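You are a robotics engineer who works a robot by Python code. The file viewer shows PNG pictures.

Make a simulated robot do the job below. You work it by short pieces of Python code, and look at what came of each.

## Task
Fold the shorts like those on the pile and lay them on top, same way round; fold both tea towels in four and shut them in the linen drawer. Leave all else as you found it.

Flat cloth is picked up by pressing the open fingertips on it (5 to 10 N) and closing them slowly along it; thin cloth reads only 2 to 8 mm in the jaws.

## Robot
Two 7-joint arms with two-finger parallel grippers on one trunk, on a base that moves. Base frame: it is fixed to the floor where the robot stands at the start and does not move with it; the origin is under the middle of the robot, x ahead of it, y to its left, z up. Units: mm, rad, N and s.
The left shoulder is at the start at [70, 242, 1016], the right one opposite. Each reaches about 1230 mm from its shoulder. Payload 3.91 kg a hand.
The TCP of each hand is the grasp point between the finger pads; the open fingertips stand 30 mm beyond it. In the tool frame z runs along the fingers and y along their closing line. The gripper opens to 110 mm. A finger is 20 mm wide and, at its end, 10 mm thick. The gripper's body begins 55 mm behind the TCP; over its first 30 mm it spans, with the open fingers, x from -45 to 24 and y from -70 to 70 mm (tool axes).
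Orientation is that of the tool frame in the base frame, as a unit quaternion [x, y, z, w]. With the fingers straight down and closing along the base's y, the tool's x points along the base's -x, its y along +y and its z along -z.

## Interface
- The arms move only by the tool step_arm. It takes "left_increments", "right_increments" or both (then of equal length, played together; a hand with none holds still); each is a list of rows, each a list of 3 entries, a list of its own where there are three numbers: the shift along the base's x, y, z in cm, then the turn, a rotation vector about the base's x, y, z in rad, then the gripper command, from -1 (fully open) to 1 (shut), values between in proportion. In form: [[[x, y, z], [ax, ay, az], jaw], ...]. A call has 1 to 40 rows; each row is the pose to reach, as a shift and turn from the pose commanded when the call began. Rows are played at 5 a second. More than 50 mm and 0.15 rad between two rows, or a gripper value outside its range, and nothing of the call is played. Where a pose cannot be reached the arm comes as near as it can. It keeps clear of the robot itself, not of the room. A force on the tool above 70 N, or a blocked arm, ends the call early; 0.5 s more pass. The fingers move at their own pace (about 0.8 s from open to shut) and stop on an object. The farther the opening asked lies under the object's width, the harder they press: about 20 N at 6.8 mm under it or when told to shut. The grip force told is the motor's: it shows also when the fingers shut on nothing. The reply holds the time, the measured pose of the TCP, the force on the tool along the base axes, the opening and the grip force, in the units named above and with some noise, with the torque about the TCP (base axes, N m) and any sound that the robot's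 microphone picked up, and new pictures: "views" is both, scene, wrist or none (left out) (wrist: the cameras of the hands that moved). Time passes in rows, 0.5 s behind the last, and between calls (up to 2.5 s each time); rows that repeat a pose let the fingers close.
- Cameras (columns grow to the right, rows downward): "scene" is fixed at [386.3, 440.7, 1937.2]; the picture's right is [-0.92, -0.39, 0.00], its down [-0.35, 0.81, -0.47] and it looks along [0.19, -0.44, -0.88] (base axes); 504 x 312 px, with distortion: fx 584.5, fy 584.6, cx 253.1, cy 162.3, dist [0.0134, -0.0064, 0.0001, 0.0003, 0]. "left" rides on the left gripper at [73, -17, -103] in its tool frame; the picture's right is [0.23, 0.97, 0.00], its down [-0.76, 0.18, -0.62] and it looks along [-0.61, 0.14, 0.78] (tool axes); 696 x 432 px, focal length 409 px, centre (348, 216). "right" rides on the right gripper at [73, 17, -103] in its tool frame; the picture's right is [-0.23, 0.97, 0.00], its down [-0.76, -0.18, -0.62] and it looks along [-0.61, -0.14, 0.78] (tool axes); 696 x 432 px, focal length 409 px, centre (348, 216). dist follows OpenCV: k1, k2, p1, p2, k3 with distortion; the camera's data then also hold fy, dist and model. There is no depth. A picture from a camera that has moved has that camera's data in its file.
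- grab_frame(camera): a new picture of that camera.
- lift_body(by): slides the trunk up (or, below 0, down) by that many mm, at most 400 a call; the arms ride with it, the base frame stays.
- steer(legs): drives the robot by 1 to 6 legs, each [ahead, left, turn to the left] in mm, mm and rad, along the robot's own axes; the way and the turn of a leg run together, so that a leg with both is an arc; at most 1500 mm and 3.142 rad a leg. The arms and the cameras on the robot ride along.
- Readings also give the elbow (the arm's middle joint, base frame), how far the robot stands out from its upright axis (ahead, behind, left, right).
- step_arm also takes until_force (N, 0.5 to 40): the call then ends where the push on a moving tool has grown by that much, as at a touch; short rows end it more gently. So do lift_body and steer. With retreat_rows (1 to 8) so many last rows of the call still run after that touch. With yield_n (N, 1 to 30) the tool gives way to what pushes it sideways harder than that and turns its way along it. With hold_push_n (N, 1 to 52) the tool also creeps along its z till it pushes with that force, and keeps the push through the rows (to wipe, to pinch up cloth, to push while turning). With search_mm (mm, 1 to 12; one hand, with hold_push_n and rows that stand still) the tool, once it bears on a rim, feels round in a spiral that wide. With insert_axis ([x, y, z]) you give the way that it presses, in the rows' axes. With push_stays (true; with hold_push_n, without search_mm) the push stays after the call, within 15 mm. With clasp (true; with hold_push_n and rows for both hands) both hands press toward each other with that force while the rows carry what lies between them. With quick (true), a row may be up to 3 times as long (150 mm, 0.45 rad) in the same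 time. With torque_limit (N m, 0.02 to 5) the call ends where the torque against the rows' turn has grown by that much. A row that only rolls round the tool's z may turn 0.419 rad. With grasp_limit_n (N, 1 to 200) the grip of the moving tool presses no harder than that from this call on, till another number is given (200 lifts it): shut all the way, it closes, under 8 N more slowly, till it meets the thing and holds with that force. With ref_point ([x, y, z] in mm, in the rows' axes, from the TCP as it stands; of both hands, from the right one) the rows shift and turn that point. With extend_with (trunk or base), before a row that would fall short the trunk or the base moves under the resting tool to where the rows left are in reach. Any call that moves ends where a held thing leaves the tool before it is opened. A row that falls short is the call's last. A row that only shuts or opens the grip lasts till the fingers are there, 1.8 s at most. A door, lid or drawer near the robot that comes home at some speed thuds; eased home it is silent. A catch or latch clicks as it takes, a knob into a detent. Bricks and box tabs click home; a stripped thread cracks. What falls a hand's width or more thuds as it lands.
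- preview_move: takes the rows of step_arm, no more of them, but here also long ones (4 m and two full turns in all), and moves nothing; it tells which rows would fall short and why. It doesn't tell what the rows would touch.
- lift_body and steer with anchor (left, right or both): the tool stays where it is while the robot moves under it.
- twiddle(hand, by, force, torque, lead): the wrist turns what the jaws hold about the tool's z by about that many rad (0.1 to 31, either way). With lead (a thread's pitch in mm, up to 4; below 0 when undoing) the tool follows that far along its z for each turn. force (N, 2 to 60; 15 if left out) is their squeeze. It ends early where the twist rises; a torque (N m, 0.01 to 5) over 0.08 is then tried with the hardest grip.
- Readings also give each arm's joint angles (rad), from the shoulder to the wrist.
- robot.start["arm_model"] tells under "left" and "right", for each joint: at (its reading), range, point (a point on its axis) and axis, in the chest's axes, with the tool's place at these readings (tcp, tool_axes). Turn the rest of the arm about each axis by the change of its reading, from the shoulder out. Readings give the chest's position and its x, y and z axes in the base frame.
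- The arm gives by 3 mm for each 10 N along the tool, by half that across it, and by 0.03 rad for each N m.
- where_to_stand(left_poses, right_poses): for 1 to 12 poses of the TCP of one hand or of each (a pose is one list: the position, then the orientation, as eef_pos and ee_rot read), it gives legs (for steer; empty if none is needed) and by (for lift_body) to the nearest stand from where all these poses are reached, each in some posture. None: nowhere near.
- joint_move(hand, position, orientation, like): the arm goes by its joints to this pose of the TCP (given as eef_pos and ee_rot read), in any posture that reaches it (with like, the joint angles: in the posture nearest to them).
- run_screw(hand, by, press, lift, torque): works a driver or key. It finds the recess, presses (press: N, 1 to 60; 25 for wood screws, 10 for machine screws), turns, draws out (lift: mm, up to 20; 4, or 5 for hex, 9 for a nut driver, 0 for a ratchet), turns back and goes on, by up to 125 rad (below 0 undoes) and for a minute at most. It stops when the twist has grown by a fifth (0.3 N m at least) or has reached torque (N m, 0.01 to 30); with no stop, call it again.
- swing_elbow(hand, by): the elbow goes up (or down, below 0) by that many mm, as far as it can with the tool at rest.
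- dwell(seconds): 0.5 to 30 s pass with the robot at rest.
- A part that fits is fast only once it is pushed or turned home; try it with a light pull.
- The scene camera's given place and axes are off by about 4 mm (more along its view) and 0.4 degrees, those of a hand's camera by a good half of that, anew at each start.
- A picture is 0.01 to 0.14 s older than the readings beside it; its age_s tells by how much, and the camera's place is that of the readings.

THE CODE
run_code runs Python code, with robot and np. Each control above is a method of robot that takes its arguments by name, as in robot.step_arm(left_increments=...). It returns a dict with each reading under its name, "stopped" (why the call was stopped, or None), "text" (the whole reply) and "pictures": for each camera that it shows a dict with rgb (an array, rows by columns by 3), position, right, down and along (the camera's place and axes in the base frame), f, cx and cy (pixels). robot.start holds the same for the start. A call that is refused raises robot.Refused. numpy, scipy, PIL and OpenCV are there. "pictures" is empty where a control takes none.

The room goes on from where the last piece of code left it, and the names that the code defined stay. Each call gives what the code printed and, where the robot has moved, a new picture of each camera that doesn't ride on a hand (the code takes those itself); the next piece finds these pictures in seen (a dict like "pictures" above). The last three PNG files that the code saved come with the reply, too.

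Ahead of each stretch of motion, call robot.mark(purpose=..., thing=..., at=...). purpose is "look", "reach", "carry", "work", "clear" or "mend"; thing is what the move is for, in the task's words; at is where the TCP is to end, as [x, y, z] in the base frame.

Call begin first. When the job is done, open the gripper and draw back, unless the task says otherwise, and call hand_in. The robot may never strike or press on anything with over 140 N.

Request:
begin()

```text
The code runs in /workdir/runs/start0.
clock: 0.0
left_eef_pos: [750.9, 364.0, 946.9]
left_ee_rot: [0.0, 1.0, 0.0, -0.001]
left_force: [0.0, 0.0, 0.0]
left_wrist_torque: [0.0, 0.0, 0.0]
left_grip_width: 110.2
left_gripper_force: 0.1
left_joint angles: [1.745, 1.044, -1.55, 1.833, 1.695, -1.709, 0.801]
left_elbow: [370.0, 691.0, 1070.0]
right_eef_pos: [865.2, -195.2, 896.9]
right_ee_rot: [0.0, 1.0, -0.001, 0.0]
right_force: [0.0, 0.0, 0.0]
right_wrist_torque: [0.0, 0.0, 0.0]
right_grip_width: 110.2
right_gripper_force: 0.1
right_joint angles: [1.604, 0.684, -1.47, 1.567, 1.588, -1.688, 0.885]
right_elbow: [512.0, -556.0, 1034.0]
trunk travel left (down, up): [-461.0, 479.0]
robot x, y, heading: [0.2, -2.4, -0.002]
stands out: [920.0, 270.0, 780.0, 640.0]
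chest position: [10.3, 1.3, 1015.1]
chest axes: [[0.9999, -0.0001, -0.0101], [0.0001, 1.0, -0.0012], [0.0101, 0.0012, 0.9999]]
at 0 s; pictures: scene
```

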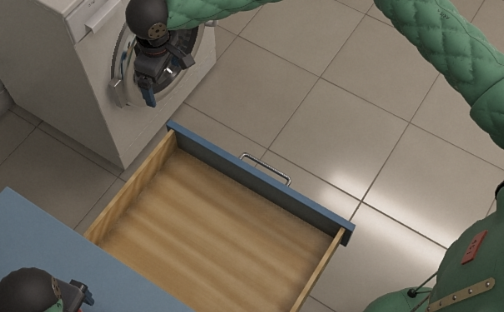

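```python
import numpy as np, cv2, json
from PIL import Image
print(robot.start.keys())
for k,v in robot.start.items():
    if k not in ('pictures',): print(k, v)
def save(p,name,scale=1):
    im=Image.fromarray(p['rgb'])
    if scale!=1: im=im.resize((int(im.width*scale),int(im.height*scale)),Image.LANCZOS)
    im.save(name)
P={}
for c in ['scene','left','right']:
    r=robot.grab_frame(camera=c)
    p=r['pictures'][c]; P[c]=p
    print(c,{k:v for k,v in p.items() if k!='rgb'})
    save(p,c+'.png',2 if c=='scene' else 1.5)
```

```text
dict_keys(['stopped', 'text', 'clock', 'left_eef_pos', 'left_ee_rot', 'left_force', 'left_wrist_torque', 'left_grip_width', 'left_gripper_force', 'left_joint angles', 'left_elbow', 'right_eef_pos', 'right_ee_rot', 'right_force', 'right_wrist_torque', 'right_grip_width', 'right_gripper_force', 'right_joint angles', 'right_elbow', 'trunk travel left (down, up)', 'robot x, y, heading', 'stands out', 'chest position', 'chest axes', 'pictures', 'arm_model'])
stopped None
text clock: 0.0
left_eef_pos: [750.9, 364.0, 946.9]
left_ee_rot: [0.0, 1.0, 0.0, -0.001]
left_force: [0.0, 0.0, 0.0]
left_wrist_torque: [0.0, 0.0, 0.0]
left_grip_width: 110.2
left_gripper_force: 0.1
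left_joint angles: [1.745, 1.044, -1.55, 1.833, 1.695, -1.709, 0.801]
left_elbow: [370.0, 691.0, 1070.0]
right_eef_pos: [865.2, -195.2, 896.9]
right_ee_rot: [0.0, 1.0, -0.001, 0.0]
right_force: [0.0, 0.0, 0.0]
right_wrist_torque: [0.0, 0.0, 0.0]
right_grip_width: 110.2
right_gripper_force: 0.1
right_joint angles: [1.604, 0.684, -1.47, 1.567, 1.588, -1.688, 0.885]
right_elbow: [512.0, -556.0, 1034.0]
trunk travel left (down, up): [-461.0, 479.0]
robot x, y, heading: [0.2, -2.4, -0.002]
stands out: [920.0, 270.0, 780.0, 640.0]
chest position: [10.3, 1.3, 1015.1]
chest axes: [[0.9999, -0.0001, -0.0101], [0.0001, 1.0, -0.0012], [0.0101, 0.0012, 0.9999]]
clock 0.0
left_eef_pos [750.9, 364.0, 946.9]
left_ee_rot [0.0, 1.0, 0.0, -0.001]
left_force [0.0, 0.0, 0.0]
left_wrist_torque [0.0, 0.0, 0.0]
left_grip_width 110.2
left_gripper_force 0.1
left_joint angles [1.745, 1.044, -1.55, 1.833, 1.695, -1.709, 0.801]
left_elbow [370.0, 691.0, 1070.0]
right_eef_pos [865.2, -195.2, 896.9]
right_ee_rot [0.0, 1.0, -0.001, 0.0]
right_force [0.0, 0.0, 0.0]
right_wrist_torque [0.0, 0.0, 0.0]
right_grip_width 110.2
right_gripper_force 0.1
right_joint angles [1.604, 0.684, -1.47, 1.567, 1.588, -1.688, 0.885]
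right_elbow [512.0, -556.0, 1034.0]
trunk travel left (down, up) [-461.0, 479.0]
robot x, y, heading [0.2, -2.4, -0.002]
stands out [920.0, 270.0, 780.0, 640.0]
chest position [10.3, 1.3, 1015.1]
chest axes [[0.9999, -0.0001, -0.0101], [0.0001, 1.0, -0.0012], [0.0101, 0.0012, 0.9999]]
arm_model {'left': {'at': [1.7455, 1.04318, -1.54915, 1.83329, 1.69419, -1.70868, 0.80023], 'range': [[-1.15192, 2.96706], [-0.40143, 2.56563], [-2.56563, 2.56563], [0.03491, 2.51327], [-2.86234, 2.86234], [-2.00713, 2.00713], [-3.00197, 3.00197]], 'point': [[59.7, 154.6, 1.6], [59.7, 241.2, 1.7], [140.0, 381.4, 16.8], [358.7, 689.8, 58.9], [494.4, 602.4, 87.8], [727.9, 361.2, 138.4], [729.0, 361.4, 83.4]], 'axis': [[0.0, -1.0, -0.0012], [-0.1837, -0.0012, 0.983], [-0.4949, -0.8639, -0.0936], [0.2021, -0.0097, -0.9793], [-0.6878, 0.7104, -0.149], [-0.7167, -0.6972, -0.0154], [-0.0191, -0.0024, 0.9998]], 'slides': [False, False, False, False, False, False, False], 'tcp': [731.5, 361.7, -51.6], 'tool_axes': [[-0.9998, -0.0009, -0.0191], [-0.0009, 1.0, 0.0024], [0.0191, 0.0024, -0.9998]]}, 'right': {'at': [1.60431, 0.68487, -1.47009, 1.56696, 1.58842, -1.68721, 0.88471], 'range': [[-1.15192, 2.96706], [-0.40143, 2.56563], [-2.56563, 2.56563], [0.03491, 2.51327], [-2.86234, 2.86234], [-2.00713, 2.00713], [-3.00197, 3.00197]], 'point': [[59.7, -157.1, 1.2], [59.7, -243.8, 1.1], [185.2, -346.4, 6.4], [501.3, -557.3, 23.7], [630.2, -458.2, 45.5], [843.1, -197.5, 89.3], [844.2, -197.5, 34.3]], 'axis': [[0.0, -1.0, -0.0012], [0.0437, 0.0012, -0.999], [0.7738, -0.6326, 0.033], [-0.107, -0.0791, 0.9911], [0.6274, 0.768, 0.129], [0.7731, -0.6341, 0.015], [0.0198, 0.0005, -0.9998]], 'slides': [False, False, False, False, False, False, False], 'tcp': [846.9, -197.4, -100.7], 'tool_axes': [[-0.9998, 0.0007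, -0.0198], [0.0007, 1.0, 0.0005], [0.0198, 0.0005, -0.9998]]}}
scene {'position': array([ 386.3,  440.7, 1937.2]), 'right': array([-0.9199, -0.3921,  0.    ]), 'down': array([-0.3452,  0.8097, -0.4745]), 'along': array([ 0.1861, -0.4365, -0.8802]), 'f': 584.5, 'cx': 253.1, 'cy': 162.3, 'fy': 584.6, 'dist': array([ 0.0134, -0.0064,  0.0001,  0.0003,  0.    ]), 'model': 'radial', 'age_s': 0.069}
left {'position': array([ 678.9,  346.9, 1050.2]), 'right': array([-0.2271,  0.9739,  0.0012]), 'down': array([0.7629, 0.1771, 0.6218]), 'along': array([ 0.6054,  0.1422, -0.7832]), 'f': 408.7, 'cx': 348.0, 'cy': 216.0, 'age_s': 0.037}
right {'position': array([ 791.8, -177.6,  999.2]), 'right': array([ 0.2287,  0.9735, -0.0014]), 'down': array([ 0.762 , -0.1782,  0.6226]), 'along': array([ 0.6059, -0.1435, -0.7825]), 'f': 408.7, 'cx': 348.0, 'cy': 216.0, 'age_s': 0.047}
at 0 s; pictures: scene.png, left.png, right.png
```

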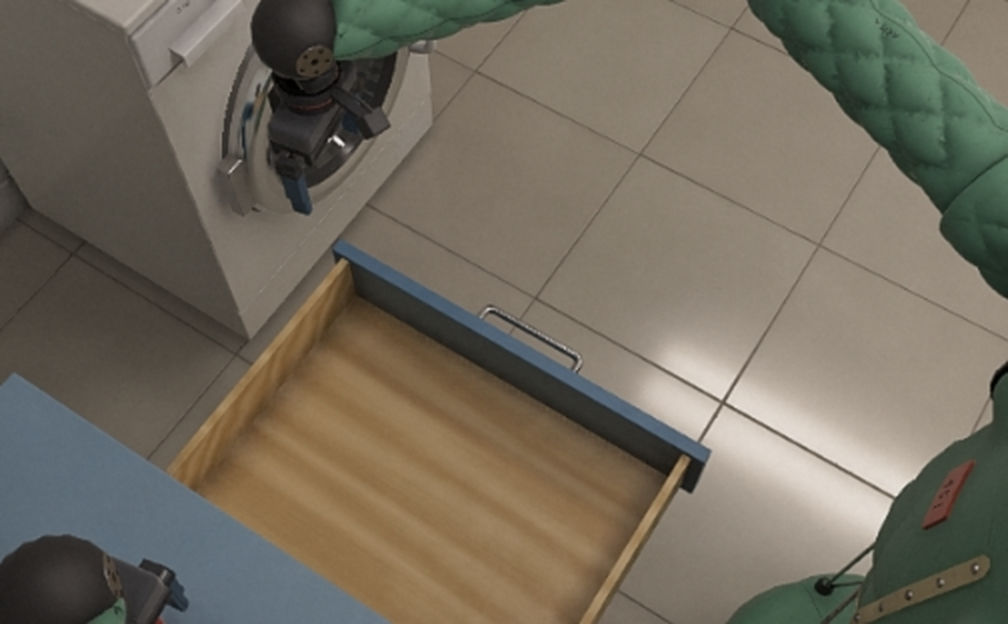

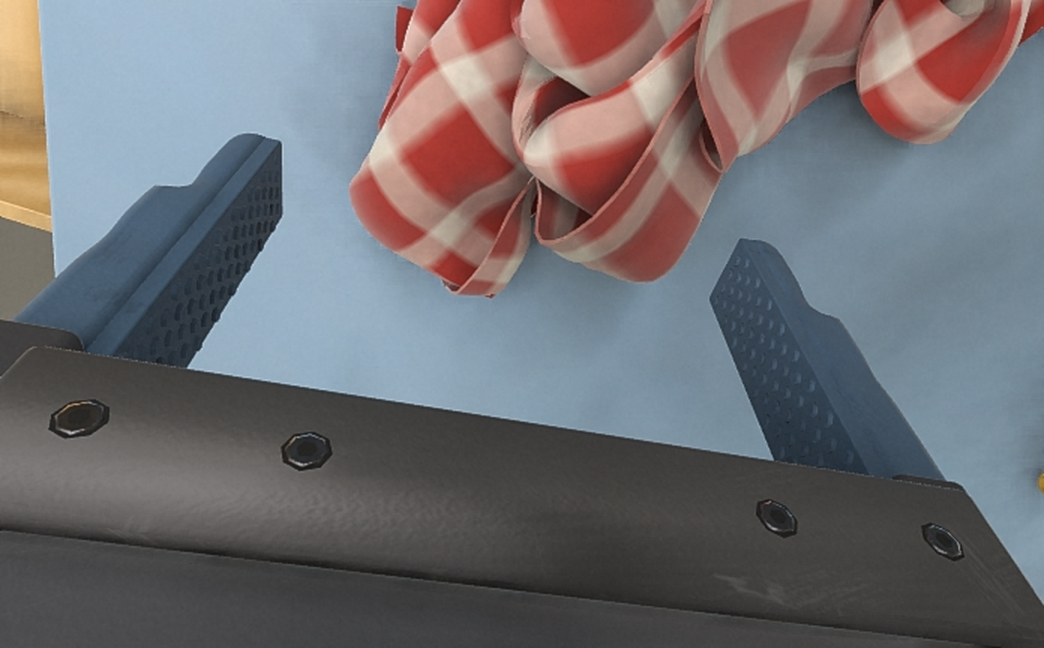

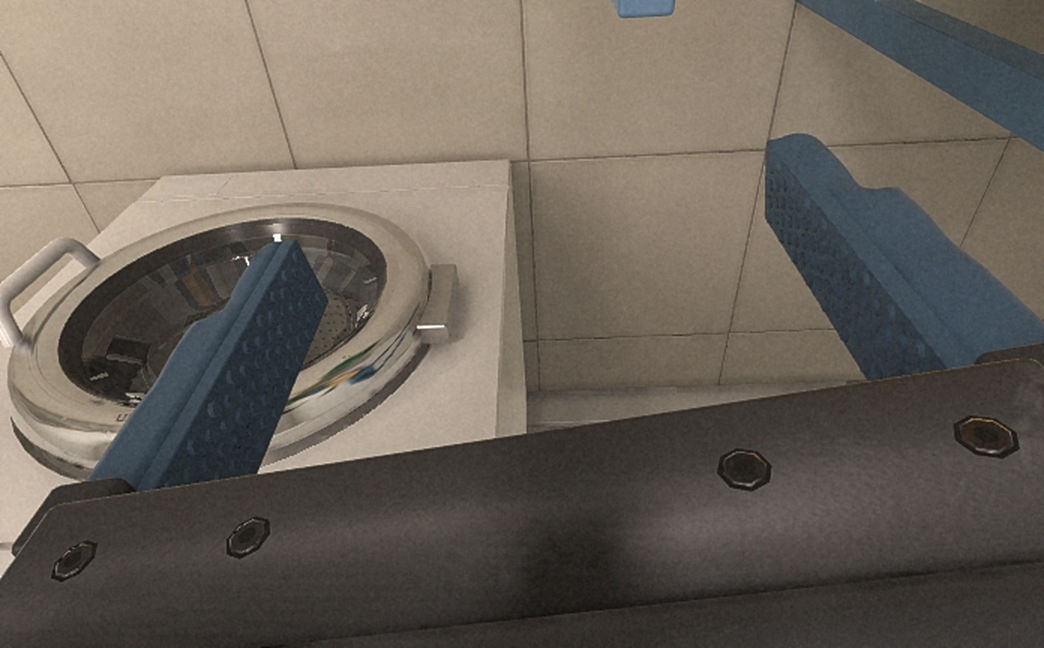

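```python
def ray(p,u,v):
    x=(u-p['cx'])/p['f']; y=(v-p['cy'])/p.get('fy',p['f'])
    if 'dist' in p:
        K=np.array([[p['f'],0,p['cx']],[0,p.get('fy',p['f']),p['cy']],[0,0,1]])
        xy=cv2.undistortPoints(np.array([[[u,v]]],float),K,np.array(p['dist'],float))[0,0]; x,y=xy
    d=np.array(p['along'])+x*np.array(p['right'])+y*np.array(p['down'])
    return np.array(p['position'],float), d/np.linalg.norm(d)
def onz(p,u,v,z):
    o,d=ray(p,u,v); return o+d*(z-o[2])/d[2]
def proj(p,X):
    X=np.atleast_2d(X)-np.array(p['position'])
    z=X@np.array(p['along']); 
    return np.c_[p['cx']+p['f']*(X@np.array(p['right']))/z, p['cy']+p['f']*(X@np.array(p['down']))/z]
def tri(*obs):
    A=np.zeros((3,3));b=np.zeros(3)
    for p,u,v in obs:
        o,d=ray(p,u,v); M=np.eye(3)-np.outer(d,d); A+=M;b+=M@o
    X=np.linalg.solve(A,b)
    return X,[float(np.linalg.norm(np.cross(X-ray(p,u,v)[0],ray(p,u,v)[1]))) for p,u,v in obs]
np.set_printoptions(precision=1,suppress=True)
S=P['scene'];L=P['left'];R=P['right']
for z in [700,750,800,850]:
    print(z,'scene edge',onz(S,7,187,z),onz(S,194,311,z),'left',onz(L,27,0,z),onz(L,36,185,z))
for z in [600,650,700,750]:
    print(z,'drawer front',onz(S,171,120,z),onz(S,355,226,z), 'handle',onz(S,244,153,z),onz(S,290,178,z))
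print('washer base',onz(S,124,169,0),onz(S,217,62,0), 'wall', onz(S,10,105,0))
print(onz(R,340,107,0),onz(R,430,10,0))
```

```text
700 scene edge [1153.4  114.2  700. ] [622.8 204.4 700. ] left [798.7 121.5 700. ] [982.6  87.9 700. ]
750 scene edge [1122.4  127.4  750. ] [613.3 214.  750. ] left [781.6 153.7 750. ] [939.2 124.9 750. ]
800 scene edge [1091.4  140.6  800. ] [603.7 223.5 800. ] left [764.5 185.8 800. ] [895.9 161.9 800. ]
850 scene edge [1060.4  153.8  850. ] [594.1 233.1 850. ] left [747.4 218.  850. ] [852.5 198.9 850. ]
600 drawer front [ 924.2 -254.9  600. ] [ 369.5 -157.2  600. ] handle [ 701.8 -238.6  600. ] [ 564.2 -217.5  600. ]
650 drawer front [ 904.1 -228.9  650. ] [ 370.1 -134.8  650. ] handle [ 690.  -213.2  650. ] [ 557.5 -192.9  650. ]
700 drawer front [ 884.  -202.9  700. ] [ 370.7 -112.5  700. ] handle [ 678.2 -187.8  700. ] [ 550.9 -168.3  700. ]
750 drawer front [ 863.9 -176.9  750. ] [371.3 -90.1 750. ] handle [ 666.4 -162.4  750. ] [ 544.2 -143.6  750. ]
washer base [1229.  -304.5    0. ] [1118.9 -895.9    0. ] wall [1784.5 -379.3    0. ]
[1211.3 -298.8    0. ] [1035.7  -48.5    0. ]
at 0 s; pictures: none, as the robot has not moved
```

```python
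from scipy.spatial.transform import Rotation as Rot, Slerp
R0=Rot.from_quat([0,1,0,0])
def ori(yaw=0,pitch=0,roll=0):
    # degrees; pitch>0: fingers lean toward the hand's forward direction; roll>0: fingers lean to its left
    return Rot.from_euler('z',yaw,degrees=True)*Rot.from_euler('y',-pitch,degrees=True)*Rot.from_euler('x',roll,degrees=True)*R0
ST={'last':robot.start}
CMD={h:[np.array(robot.start[h+'_eef_pos']),Rot.from_quat(robot.start[h+'_ee_rot']),-1.0] for h in ('left','right')}
PICS=[]
def sync(r,hands=('left','right')):
    for h in hands:
        CMD[h][0]=np.array(r[h+'_eef_pos'],float); CMD[h][1]=Rot.from_quat(r[h+'_ee_rot'])
def jaw(w): return float(np.clip(1-2*w/110,-1,1))
def show(r,hands=('left','right')):
    print('t',r['clock'],'stopped:',r['stopped'])
    for h in hands:
        print(' ',h,'pos',r[h+'_eef_pos'],'F',r[h+'_force'],'w',r[h+'_grip_width'],'gf',r[h+'_gripper_force'],'elb',r[h+'_elbow'],'q',r[h+'_joint angles'])
    for k in r:
        if 'sound' in k or 'short' in k or 'mean' in k: print('  ',k,r[k])
def plan(wps,v=40,w=0.12,ease=True,minrows=1):
    # wps: dict hand -> list of (pos,rot,jaw) (None keeps); all lists of the same length
    hands=list(wps); n=len(wps[hands[0]])
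    K={}
    for h in hands:
        k=[(CMD[h][0].copy(),CMD[h][1],CMD[h][2])]
        for p,q,j in wps[h]:
            k.append((k[-1][0] if p is None else np.array(p,float),k[-1][1] if q is None else q,k[-1][2] if j is None else j))
        K[h]=k
    T=[0]
    for i in range(n):
        d=max(max(np.linalg.norm(K[h][i+1][0]-K[h][i][0])/v,(K[h][i+1][1]*K[h][i][1].inv()).magnitude()/w) for h in hands)
        T.append(T[-1]+max(d,1e-3))
    T=np.array(T)
    if ease and T[-1]>2:
        N=int(np.ceil(T[-1]))+2
        sp=np.ones(N); sp[0]=sp[-1]=0.35; sp[1]=sp[-2]=0.7
    else:
        N=max(int(np.ceil(T[-1])),minrows); sp=np.ones(N)
    s=np.cumsum(sp)/sp.sum()*T[-1]; s[-1]=T[-1]
    out={}
    for h in hands:
        sl=Slerp(T,Rot.concatenate([k[1] for k in K[h]]))
        Pp=np.array([k[0] for k in K[h]]); J=np.array([k[2] for k in K[h]])
        out[h]=[(np.array([np.interp(t,T,Pp[:,a]) for a in range(3)]),sl(t),float(np.interp(t,T,J))) for t in s]
    return out
def torows(h,poses):
    return [[((p-CMD[h][0])/10).tolist(),(q*CMD[h][1].inv()).as_rotvec().tolist(),float(j)] for p,q,j in poses]
def play(pl,views='wrist',quiet=False,**kw):
    n=len(next(iter(pl.values())))
    nch=int(np.ceil(n/40)); ch=int(np.ceil(n/nch))
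    for a in range(0,n,ch):
        args={h+'_increments':torows(h,pl[h][a:a+ch]) for h in pl}
        lastc=a+ch>=n
        if views and lastc: args['views']=views
        r=robot.step_arm(**args,**kw); ST['last']=r
        for h in pl:
            p,q,j=pl[h][a:a+ch][-1]; CMD[h]=[p.copy(),q,j]
        if r['stopped'] or 'hold_push_n' in kw or 'yield_n' in kw:
            sync(r,list(pl))
        if r['stopped']: break
    for c,p in r['pictures'].items():
        P[c]=p; PICS.append((c,p))
    if not quiet: show(r,list(pl))
    return r
def go(left=None,right=None,v=40,w=0.12,views='wrist',ease=True,hold=0,quiet=False,**kw):
    wps={}
    if left is not None: wps['left']=left
    if right is not None: wps['right']=right
    pl=plan(wps,v,w,ease)
    for h in pl: pl[h]+= [pl[h][-1]]*hold
    return play(pl,views,quiet,**kw)
def prev(left=None,right=None,v=40,w=0.12):
    wps={}
    if left is not None: wps['left']=left
    if right is not None: wps['right']=right
    pl=plan(wps,v,w,False)
    n=len(next(iter(pl.values())))
    idx=np.unique(np.linspace(0,n-1,min(n,40)).round().astype(int))
    r=robot.preview_move(**{h+'_increments':torows(h,[pl[h][i] for i in idx]) for h in pl})
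    print(r['text'])
def snap(c):
    r=robot.grab_frame(camera=c); p=r['pictures'][c]; P[c]=p; PICS.append((c,p)); return p
prev(left=[([520,450,1450],ori(0,0),-1)])
```

```text
left hand would fall short: row 14, 15 (row 14: joint 1, 6 at its end (1 is at the shoulder); short by 18.0 mm and 0.0 rad; another posture of the arm reaches the last pose; with extend_with the robot looks for a place from which the rows are in reach)
at 0 s; pictures: scene
```

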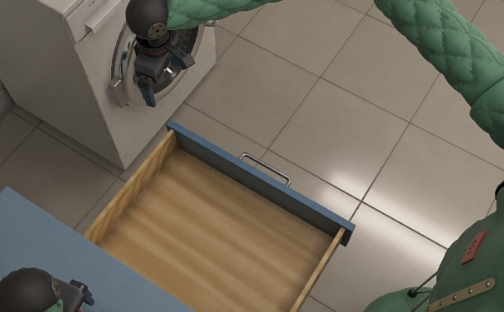

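```python
robot.mark(purpose='look',thing='laundry on the table',at=[560,470,1500])
r=robot.lift_body(by=300); sync(r); show(r)
p=snap('left'); save(p,'a.png',1.5)
prev(left=[([540,470,1520],ori(0,0),-1)])
```

```text
t 4.4 stopped: None
  left pos [751.6, 364.4, 1246.0] F [-0.1, 0.0, -0.2] w 110.2 gf 0.1 elb [368.0, 692.0, 1370.0] q [1.747, 1.047, -1.552, 1.84, 1.696, -1.707, 0.803]
  right pos [865.9, -195.1, 1195.6] F [0.0, -0.4, -0.1] w 110.2 gf 0.0 elb [511.0, -558.0, 1334.0] q [1.602, 0.688, -1.47, 1.574, 1.588, -1.688, 0.888]
every row is in reach
at 4 s; pictures: scene, a.png
```

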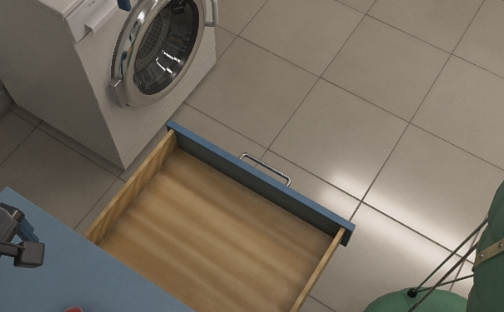

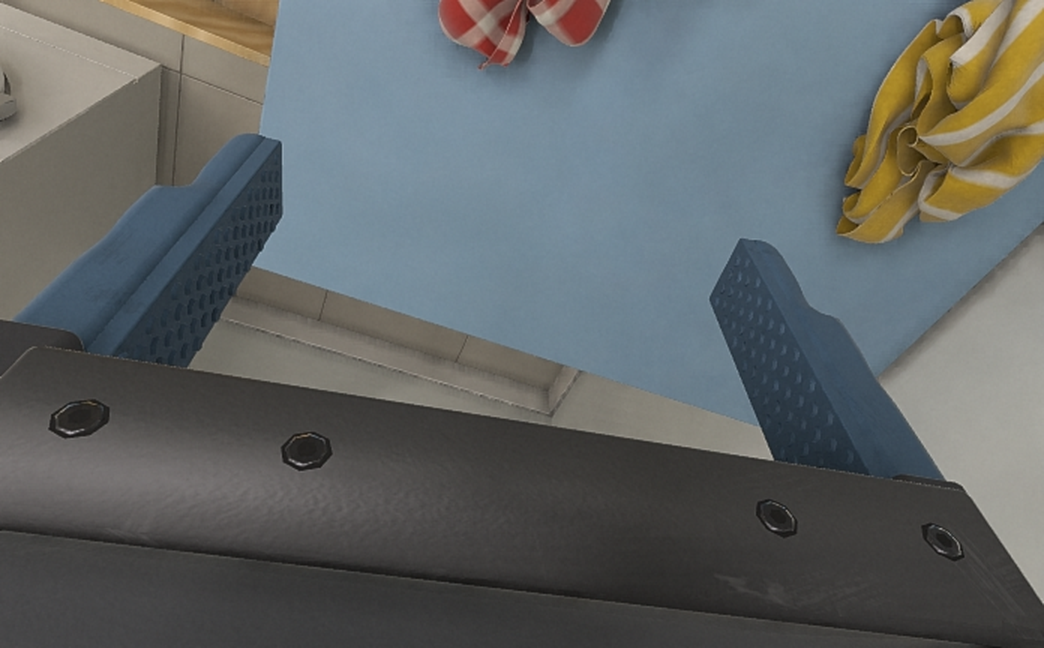

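```python
L2=P['left']
for uv in [(185,0),(174,88),(168,178),(500,282),(590,247),(695,150)]:
    print(uv,onz(L2,*uv,825))
print('red',onz(L2,325,45,830),'yellow',onz(L2,570,150,830),onz(L2,640,60,850))
prev(left=[([450,330,1600],ori(85,5),-1)])
```

```text
(185, 0) [816.9 187.1 825. ]
(174, 88) [927.  171.6 825. ]
(168, 178) [1073.9  158.5  825. ]
(500, 282) [1173.4  756.2  825. ]
(590, 247) [1055.8  868.9  825. ]
(695, 150) [850.9 905.8 825. ]
red [827.8 353.9 830. ] yellow [890.  725.1 830. ] [753.5 724.6 850. ]
every row is in reach
at 4 s; pictures: scene
```

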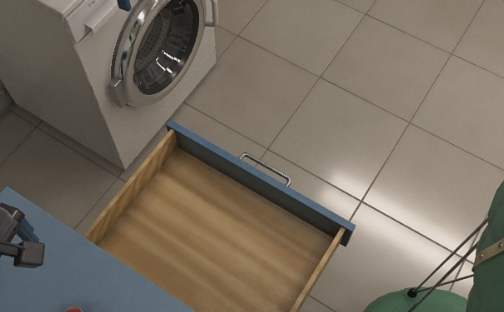

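```python
robot.mark(purpose='look',thing='shorts and pile on the table',at=[330,230,1580])
prev(left=[([330,230,1580],ori(68,2),-1)])
```

```text
every row is in reach
at 4 s; pictures: scene
```

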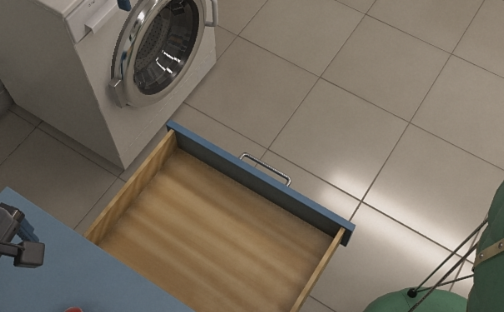

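```python
r=go(left=[([330,230,1580],ori(68,2),-1)],v=45)
save(P['left'],'a.png',2)
L3=P['left']
```

```text
t 8.5 stopped: None
  left pos [327.5, 228.6, 1583.1] F [0.1, 0.1, 0.0] w 110.2 gf 0.1 elb [252.0, 678.0, 1582.0] q [2.522, 1.002, -1.412, 2.244, 2.599, -1.939, 2.66]
at 9 s; pictures: scene, a.png
```

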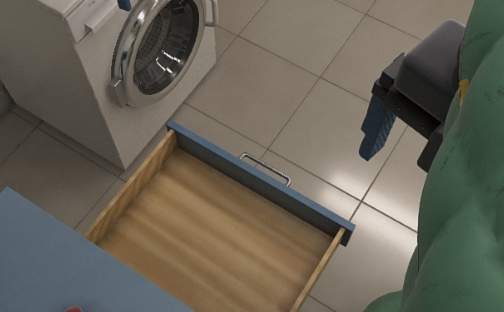

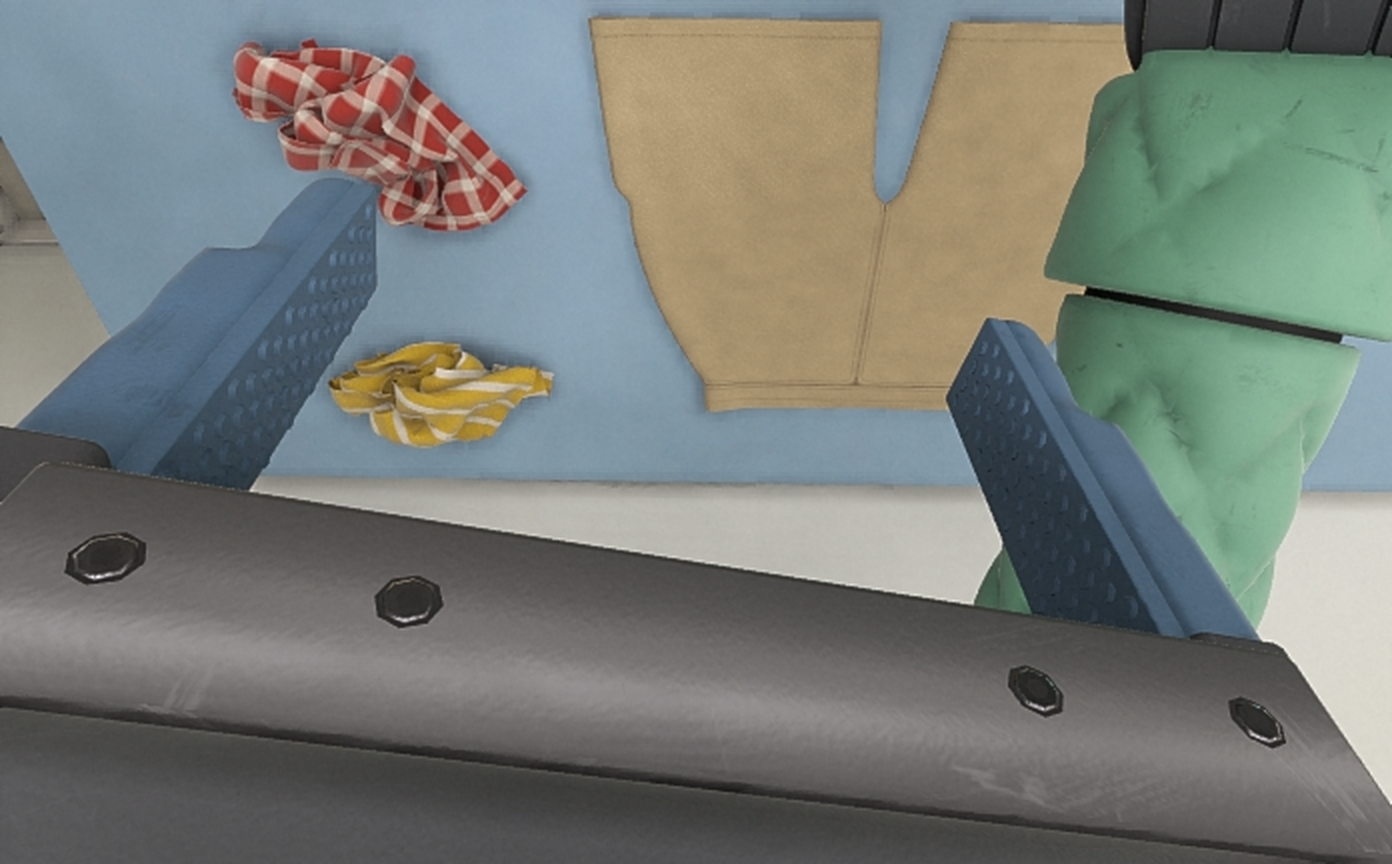

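```python
for z in (815,825,835):
    a=onz(L3,130,238,z);b=onz(L3,480,243.5,z);c=onz(L3,690,246,z)
    print(z,a,b,c,np.degrees(np.arctan2(*(a-c)[[1,0]])),'| L2 back',onz(L2,590,247,z),onz(L2,695,150,z),'| right edge',onz(L3,1,72,z),onz(L3,54,168,z),onz(L2,168,178,z),onz(L2,500,282,z))
TH=np.radians(-9.7); ZT=825.
U=np.array([np.cos(TH),np.sin(TH),0]);V=np.array([-np.sin(TH),np.cos(TH),0])
def W(u,v,z): return u*U+v*V+np.array([0,0,z])
def T(X): X=np.array(X,float); return np.array([X@U,X@V,X[2]])
from PIL import ImageDraw
def ortho(p,u0,u1,v0,v1,z=None,s=1.0,grid=100,name=None):
    z=ZT if z is None else z
    us=np.arange(u0,u1,1/s); vs=np.arange(v1,v0,-1/s)
    uu,vv=np.meshgrid(us,vs)
    X=uu[...,None]*U+vv[...,None]*V+np.array([0,0,z])
    Xc=X-np.array(p['position']); zz=Xc@np.array(p['along'])
    mx=p['cx']+p['f']*(Xc@np.array(p['right']))/zz; my=p['cy']+p['f']*(Xc@np.array(p['down']))/zz
    mx[zz<=0]=-10
    im=cv2.remap(p['rgb'],mx.astype('f4'),my.astype('f4'),cv2.INTER_CUBIC)
    if name:
        I=Image.fromarray(im); d=ImageDraw.Draw(I,'RGBA')
        if grid:
            for u in np.arange(np.ceil(u0/grid)*grid,u1,grid):
                x=(u-u0)*s; d.line([(x,0),(x,I.height)],fill=(0,0,0,50)); d.text((x+2,2),str(int(u)),fill=(255,255,0,255))
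            for v in np.arange(np.ceil(v0/grid)*grid,v1,grid):
                y=(v1-v)*s; d.line([(0,y),(I.width,y)],fill=(0,0,0,50)); d.text((2,y+1),str(int(v)),fill=(255,255,0,255))
        I.save(name)
    return im
ortho(L3,-600,1150,250,1150,s=0.85,name='a.png');ortho(L2,-600,1150,250,1150,s=0.85,name='b.png');
print(T(onz(S,7,187,ZT)),T(onz(S,194,311,ZT)))
for z in (700,750,790): print(z,'drawer front',T(onz(S,171,120,z)),T(onz(S,355,226,z)), 'handle',T(onz(S,244,153,z)),T(onz(S,290,178,z)))
```

```text
815 [1094.4  877.6  815. ] [  71.7 1054.6  815. ] [-541.4 1157.4  815. ] -9.70809585399411 | L2 back [1062.9  878.9  815. ] [854.2 916.5 815. ] | right edge [1121.   368.9  815. ] [1163.   615.3  815. ] [1081.4  154.8  815. ] [1182.8  764.   815. ]
825 [1085.4  869.2  825. ] [  74.5 1044.2  825. ] [-531.5 1145.8  825. ] -9.70809585399411 | L2 back [1055.8  868.9  825. ] [850.9 905.8 825. ] | right edge [1111.8  366.4  825. ] [1153.2  609.9  825. ] [1073.9  158.5  825. ] [1173.4  756.2  825. ]
835 [1076.5  860.8  835. ] [  77.3 1033.8  835. ] [-521.7 1134.3  835. ] -9.70809585399411 | L2 back [1048.6  859.   835. ] [847.7 895.2 835. ] | right edge [1102.5  363.9  835. ] [1143.5  604.6  835. ] [1066.4  162.1  835. ] [1163.9  748.4  835. ]
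[1035.7  326.3  825. ] [551.9 325.9 825. ]
700 drawer front [905.5 -51.  700. ] [384.4 -48.4 700. ] handle [700.2 -70.8 700. ] [571.3 -73.  700. ]
750 drawer front [881.3 -28.8 750. ] [381.2 -26.2 750. ] handle [684.3 -47.7 750. ] [560.6 -49.9 750. ]
790 drawer front [861.9 -11.  790. ] [378.7  -8.5 790. ] handle [671.5 -29.3 790. ] [552.1 -31.4 790. ]
at 9 s; pictures: a.png, b.png
```

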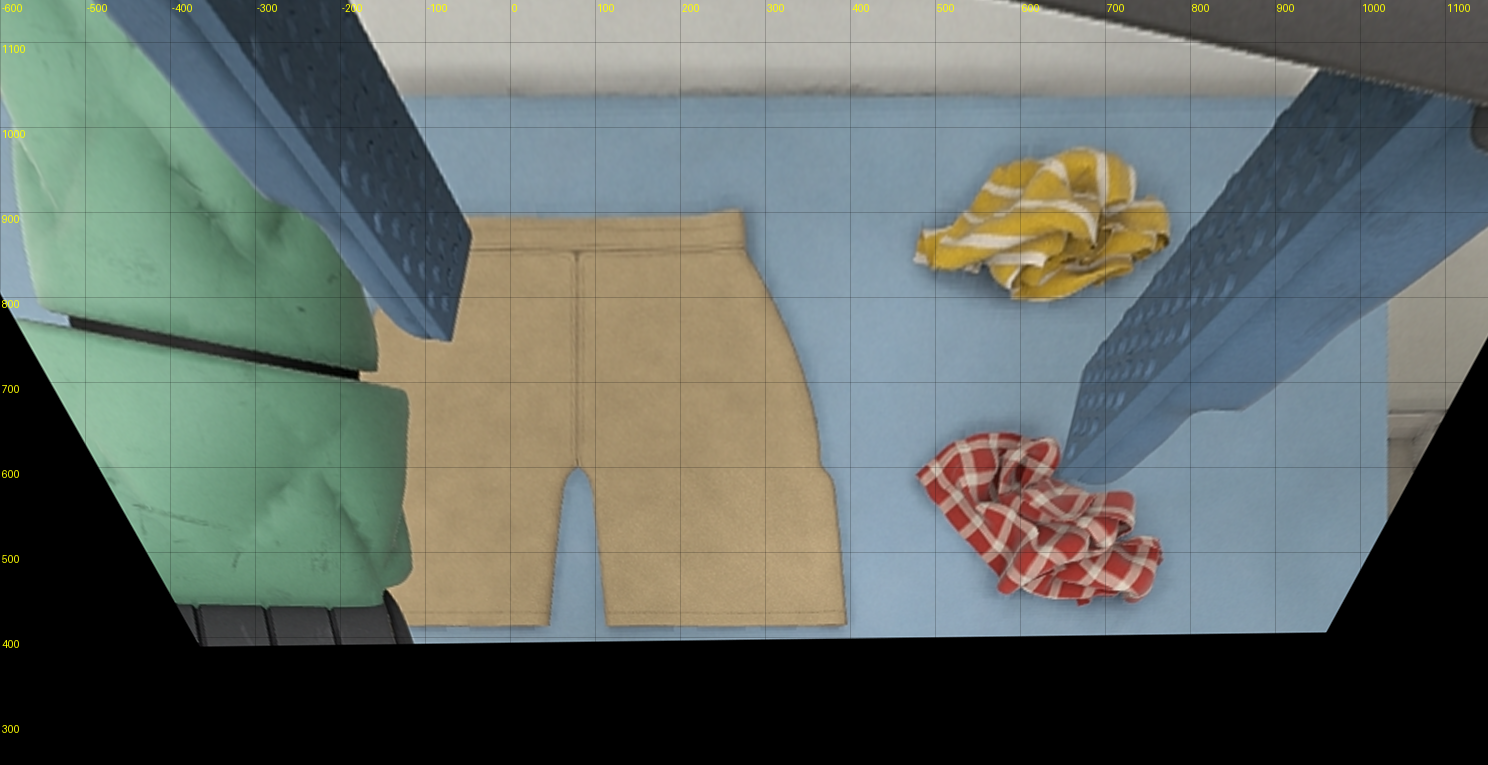

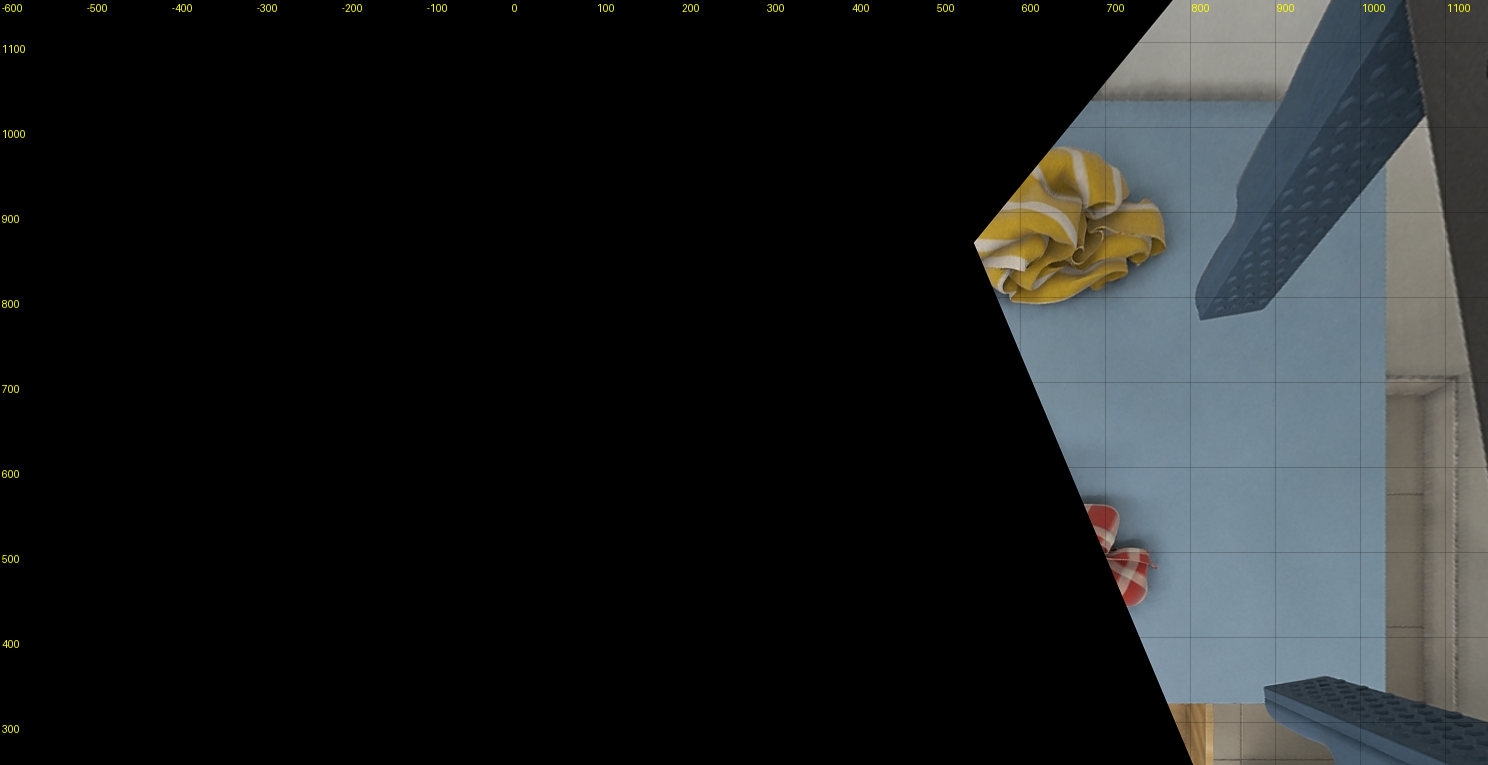

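```python
def steer_to(u,v,head,**kw):
    x,y,h=ST['last']['robot x, y, heading']
    d=W(u,v,0)[:2]-np.array([x,y]); c,s=np.cos(h),np.sin(h); d=np.array([[c,s],[-s,c]])@d
    th=head-h
    M=np.eye(2) if abs(th)<1e-4 else np.array([[np.sin(th),-(1-np.cos(th))],[1-np.cos(th),np.sin(th)]])/th
    al=np.linalg.solve(M,d)
    r=robot.steer(legs=[[float(al[0]),float(al[1]),float(th)]],**kw); ST['last']=r; sync(r); show(r)
    print(r['robot x, y, heading'],T(list(r['robot x, y, heading'][:2])+[0]),r['stands out'])
    return r
HEAD=TH+np.pi/2
robot.mark(purpose='reach',thing='shorts',at=W(-230,250,1580).tolist())
r=steer_to(0,-80,HEAD)
L4=snap('left');R4=snap('right')
save(L4,'a.png',2); ortho(L4,-1100,200,200,1100,s=1.1,name='b.png'); save(R4,'c.png',1)
```

```text
t 12.2 stopped: None
  left pos [-185.8, 285.4, 1582.9] F [0.0, 0.3, -0.3] w 110.2 gf 0.1 elb [-640.0, 287.0, 1583.0] q [2.522, 1.002, -1.412, 2.244, 2.599, -1.937, 2.66]
  right pos [322.0, 745.4, 1197.4] F [-0.4, -0.2, -0.2] w 110.2 gf 0.1 elb [619.0, 337.0, 1334.0] q [1.602, 0.684, -1.471, 1.566, 1.588, -1.688, 0.885]
[-13.8, -73.2, 1.407] [ -1.3 -74.5   0. ] [920.0, 270.0, 760.0, 640.0]
at 12 s; pictures: scene, a.png, b.png, c.png
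```

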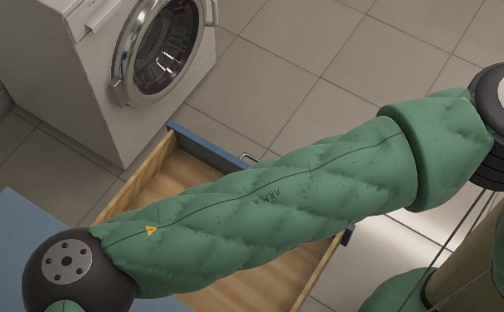

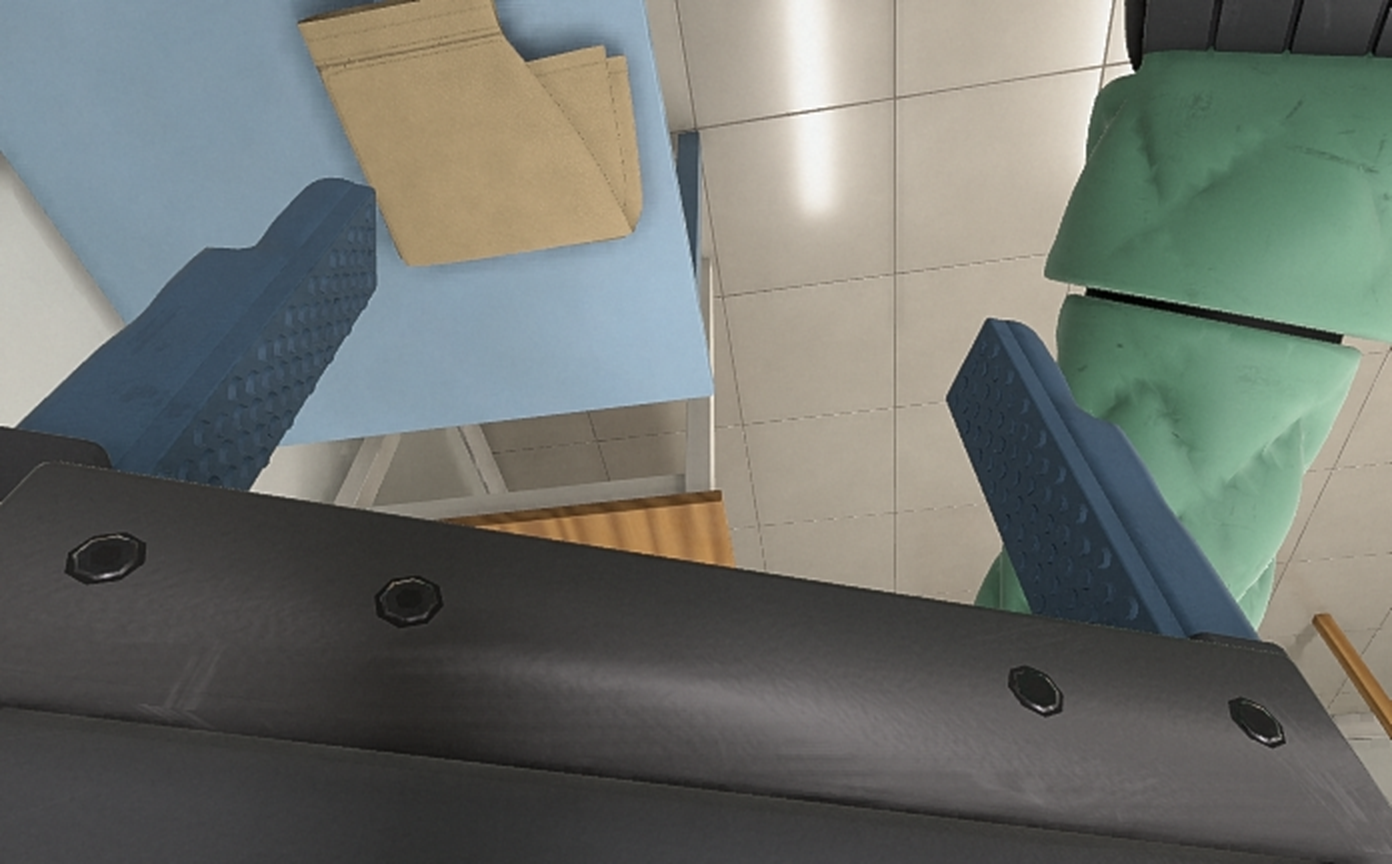

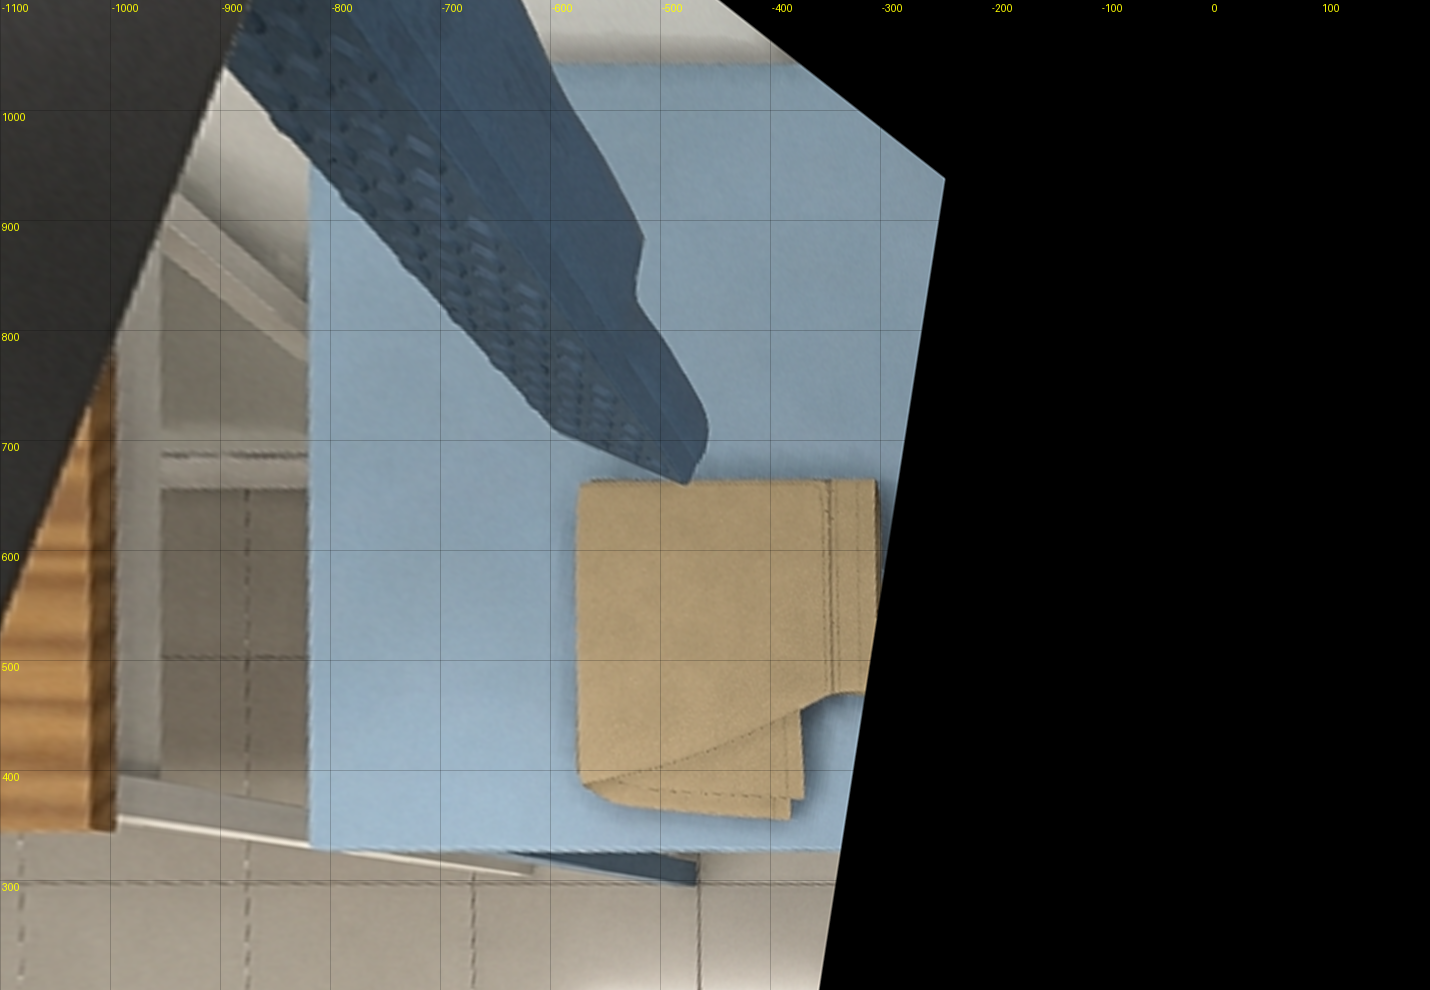

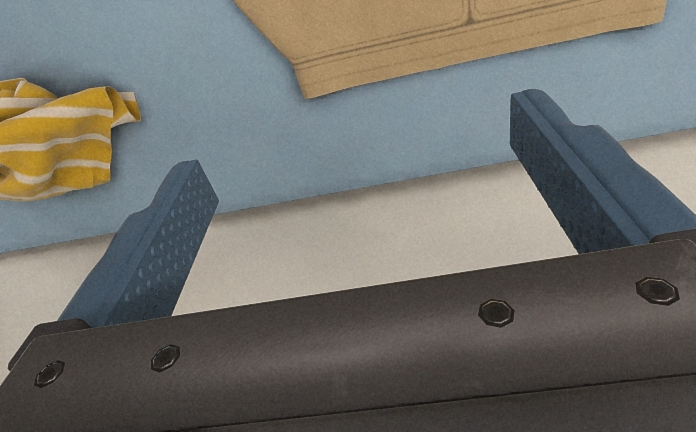

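```python
def crop(p,x0,y0,x1,y1,s,name):
    I=Image.fromarray(p['rgb']).crop((x0,y0,x1,y1)); I=I.resize((int(I.width*s),int(I.height*s)),Image.BICUBIC)
    d=ImageDraw.Draw(I,'RGBA'); st=20 if (x1-x0)<330 else 50
    for x in range(int(np.ceil(x0/st)*st),x1,st): d.line([((x-x0+.5)*s,0),((x-x0+.5)*s,8)],fill=(255,0,0,255)); d.text(((x-x0+.5)*s+2,8),str(x),fill=(255,255,0,255))
    for y in range(int(np.ceil(y0/st)*st),y1,st): d.line([(0,(y-y0+.5)*s),(8,(y-y0+.5)*s)],fill=(255,0,0,255)); d.text((10,(y-y0+.5)*s-4),str(y),fill=(255,255,0,255))
    I.save(name)
crop(L4,130,0,350,150,6,'a.png')
def O(yaw=0,pitch=0,roll=0): return ori(np.degrees(HEAD)+yaw,pitch,roll)
CAM={'left':dict(p=[73,-17,-103],r=[0.227,0.974,0],d=[-0.763,0.178,-0.622],a=[-0.606,0.141,0.783]),
     'right':dict(p=[73,17,-103],r=[-0.227,0.974,0],d=[-0.763,-0.178,-0.622],a=[-0.606,-0.141,0.783])}
def vcam(h,pos,q):
    c=CAM[h]; return dict(position=np.array(pos)+q.apply(c['p']),right=q.apply(c['r']),down=q.apply(c['d']),along=q.apply(c['a']),f=408.7,cx=348.,cy=216.)
def gmask(h,w=110):
    m=np.zeros((432,696),np.uint8); c=vcam(h,[0,0,0],Rot.identity())
    for sgn in (-1,1):
        pts=[[x,sgn*(w/2+y),z] for x in(-10,10) for y,z in((0,30),(10,30),(0,-55),(22,-55),(20,-5))]
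        cv2.fillConvexPoly(m,cv2.convexHull(proj(c,pts).astype(np.int32)),255)
    poly=np.array([[0,212],[55,222],[640,325],[696,405],[696,432],[0,432]])
    if h=='right': poly[:,0]=696-poly[:,0]
    cv2.fillPoly(m,[poly.astype(np.int32)],255); return m
def vis(h,pos,q,pts,w=110):
    c=vcam(h,pos,q); px=proj(c,pts); m=gmask(h,w)
    return [(int(a),int(b),bool(0<=a<696 and 0<=b<432 and m[int(b),int(a)]==0)) for a,b in px]
pile=[W(-570,385,850),W(-570,655,850),W(-300,655,850),W(-300,460,850),W(-375,350,830),W(-239,413,826),W(-117,897,826),W(-200,600,826)]
for pos,y,pt in [((-200,300,1250),5,0),((-200,280,1300),10,5),((-150,300,1300),25,8),((-120,330,1250),35,10),((-200,250,1300),15,10)]:
    print(pos,y,pt,vis('left',W(*pos),O(y,pt),pile))
```

```text
(-200, 300, 1250) 5 0 [(584, 142, True), (484, 272, True), (338, 237, True), (381, 134, True), (466, 69, True), (349, 81, True), (212, 295, False), (288, 186, True)]
(-200, 280, 1300) 10 5 [(552, 126, True), (452, 239, True), (321, 195, True), (368, 102, True), (452, 48, True), (343, 49, True), (198, 242, True), (277, 144, True)]
(-150, 300, 1300) 25 8 [(527, 155, True), (410, 238, True), (298, 172, True), (371, 93, True), (462, 61, True), (359, 34, True), (151, 192, False), (266, 111, True)]
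(-120, 330, 1250) 35 10 [(518, 186, False), (386, 249, True), (282, 170, True), (377, 102, True), (475, 84, True), (375, 38, True), (111, 168, False), (258, 102, True)]
(-200, 250, 1300) 15 10 [(528, 127, True), (425, 224, True), (301, 174, True), (353, 89, True), (439, 43, True), (331, 34, True), (176, 209, True), (260, 121, True)]
at 12 s; pictures: a.png
```

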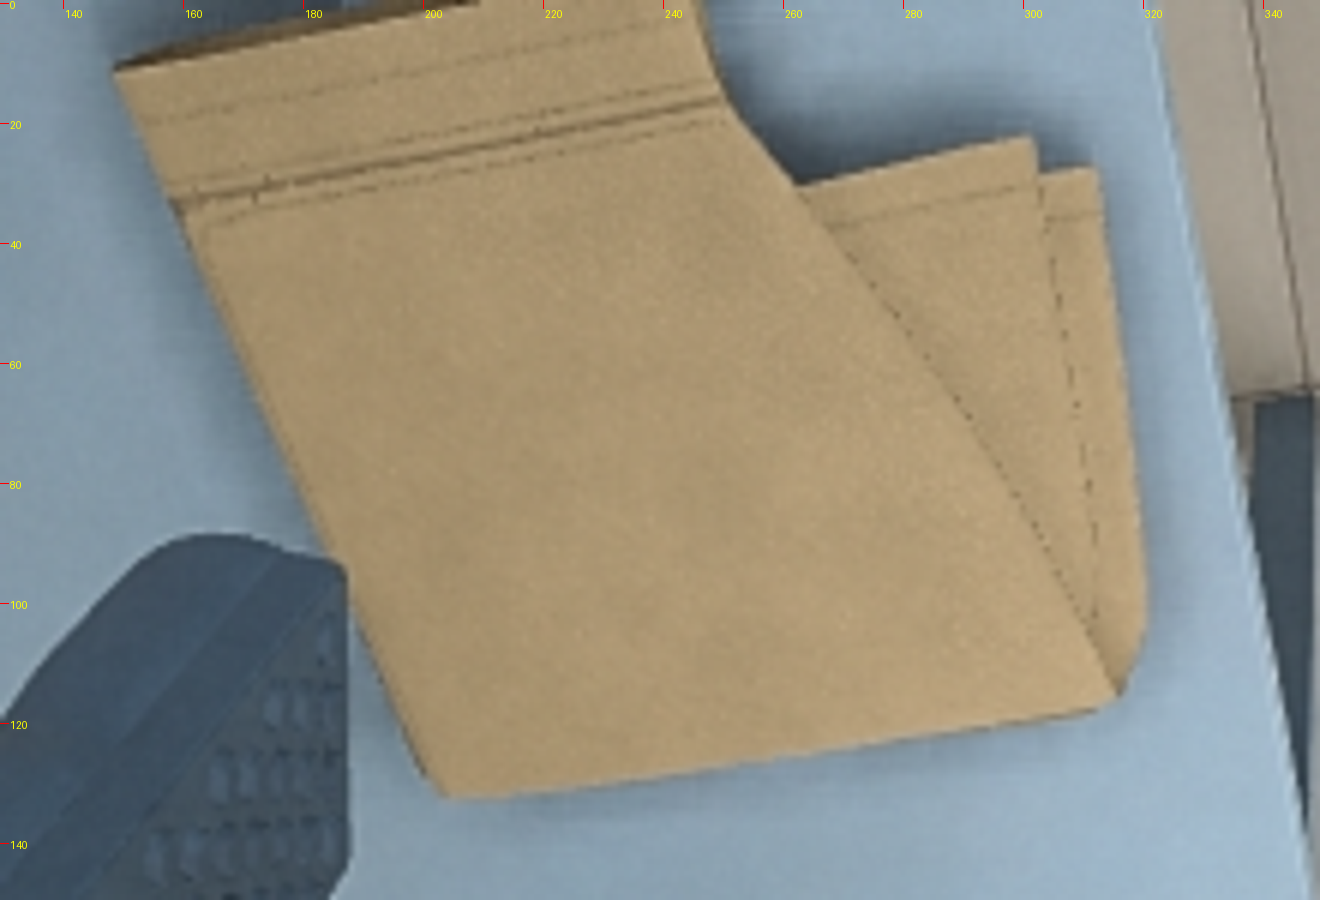

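```python
print(T(CMD['left'][0]),T(CMD['right'][0]))
robot.mark(purpose='reach',thing='shorts',at=W(-200,280,1300).tolist())
r=go(left=[(W(-200,280,1300),O(10,5),-1)],v=45)
L5=P['left']; save(L5,'a.png',2); ortho(L5,-700,200,300,1000,s=1.5,name='b.png')
```

```text
[-231.2  250.  1582.9] [ 191.8  789.  1197.4]
t 14.8 stopped: None
  left pos [-163.7, 301.9, 1419.2] F [0.2, 0.1, -0.2] w 110.2 gf 0.1 elb [-648.0, 334.0, 1514.1] q [2.258, 1.051, -1.381, 2.522, 2.353, -1.747, 2.157]
at 15 s; pictures: scene, a.png, b.png
```

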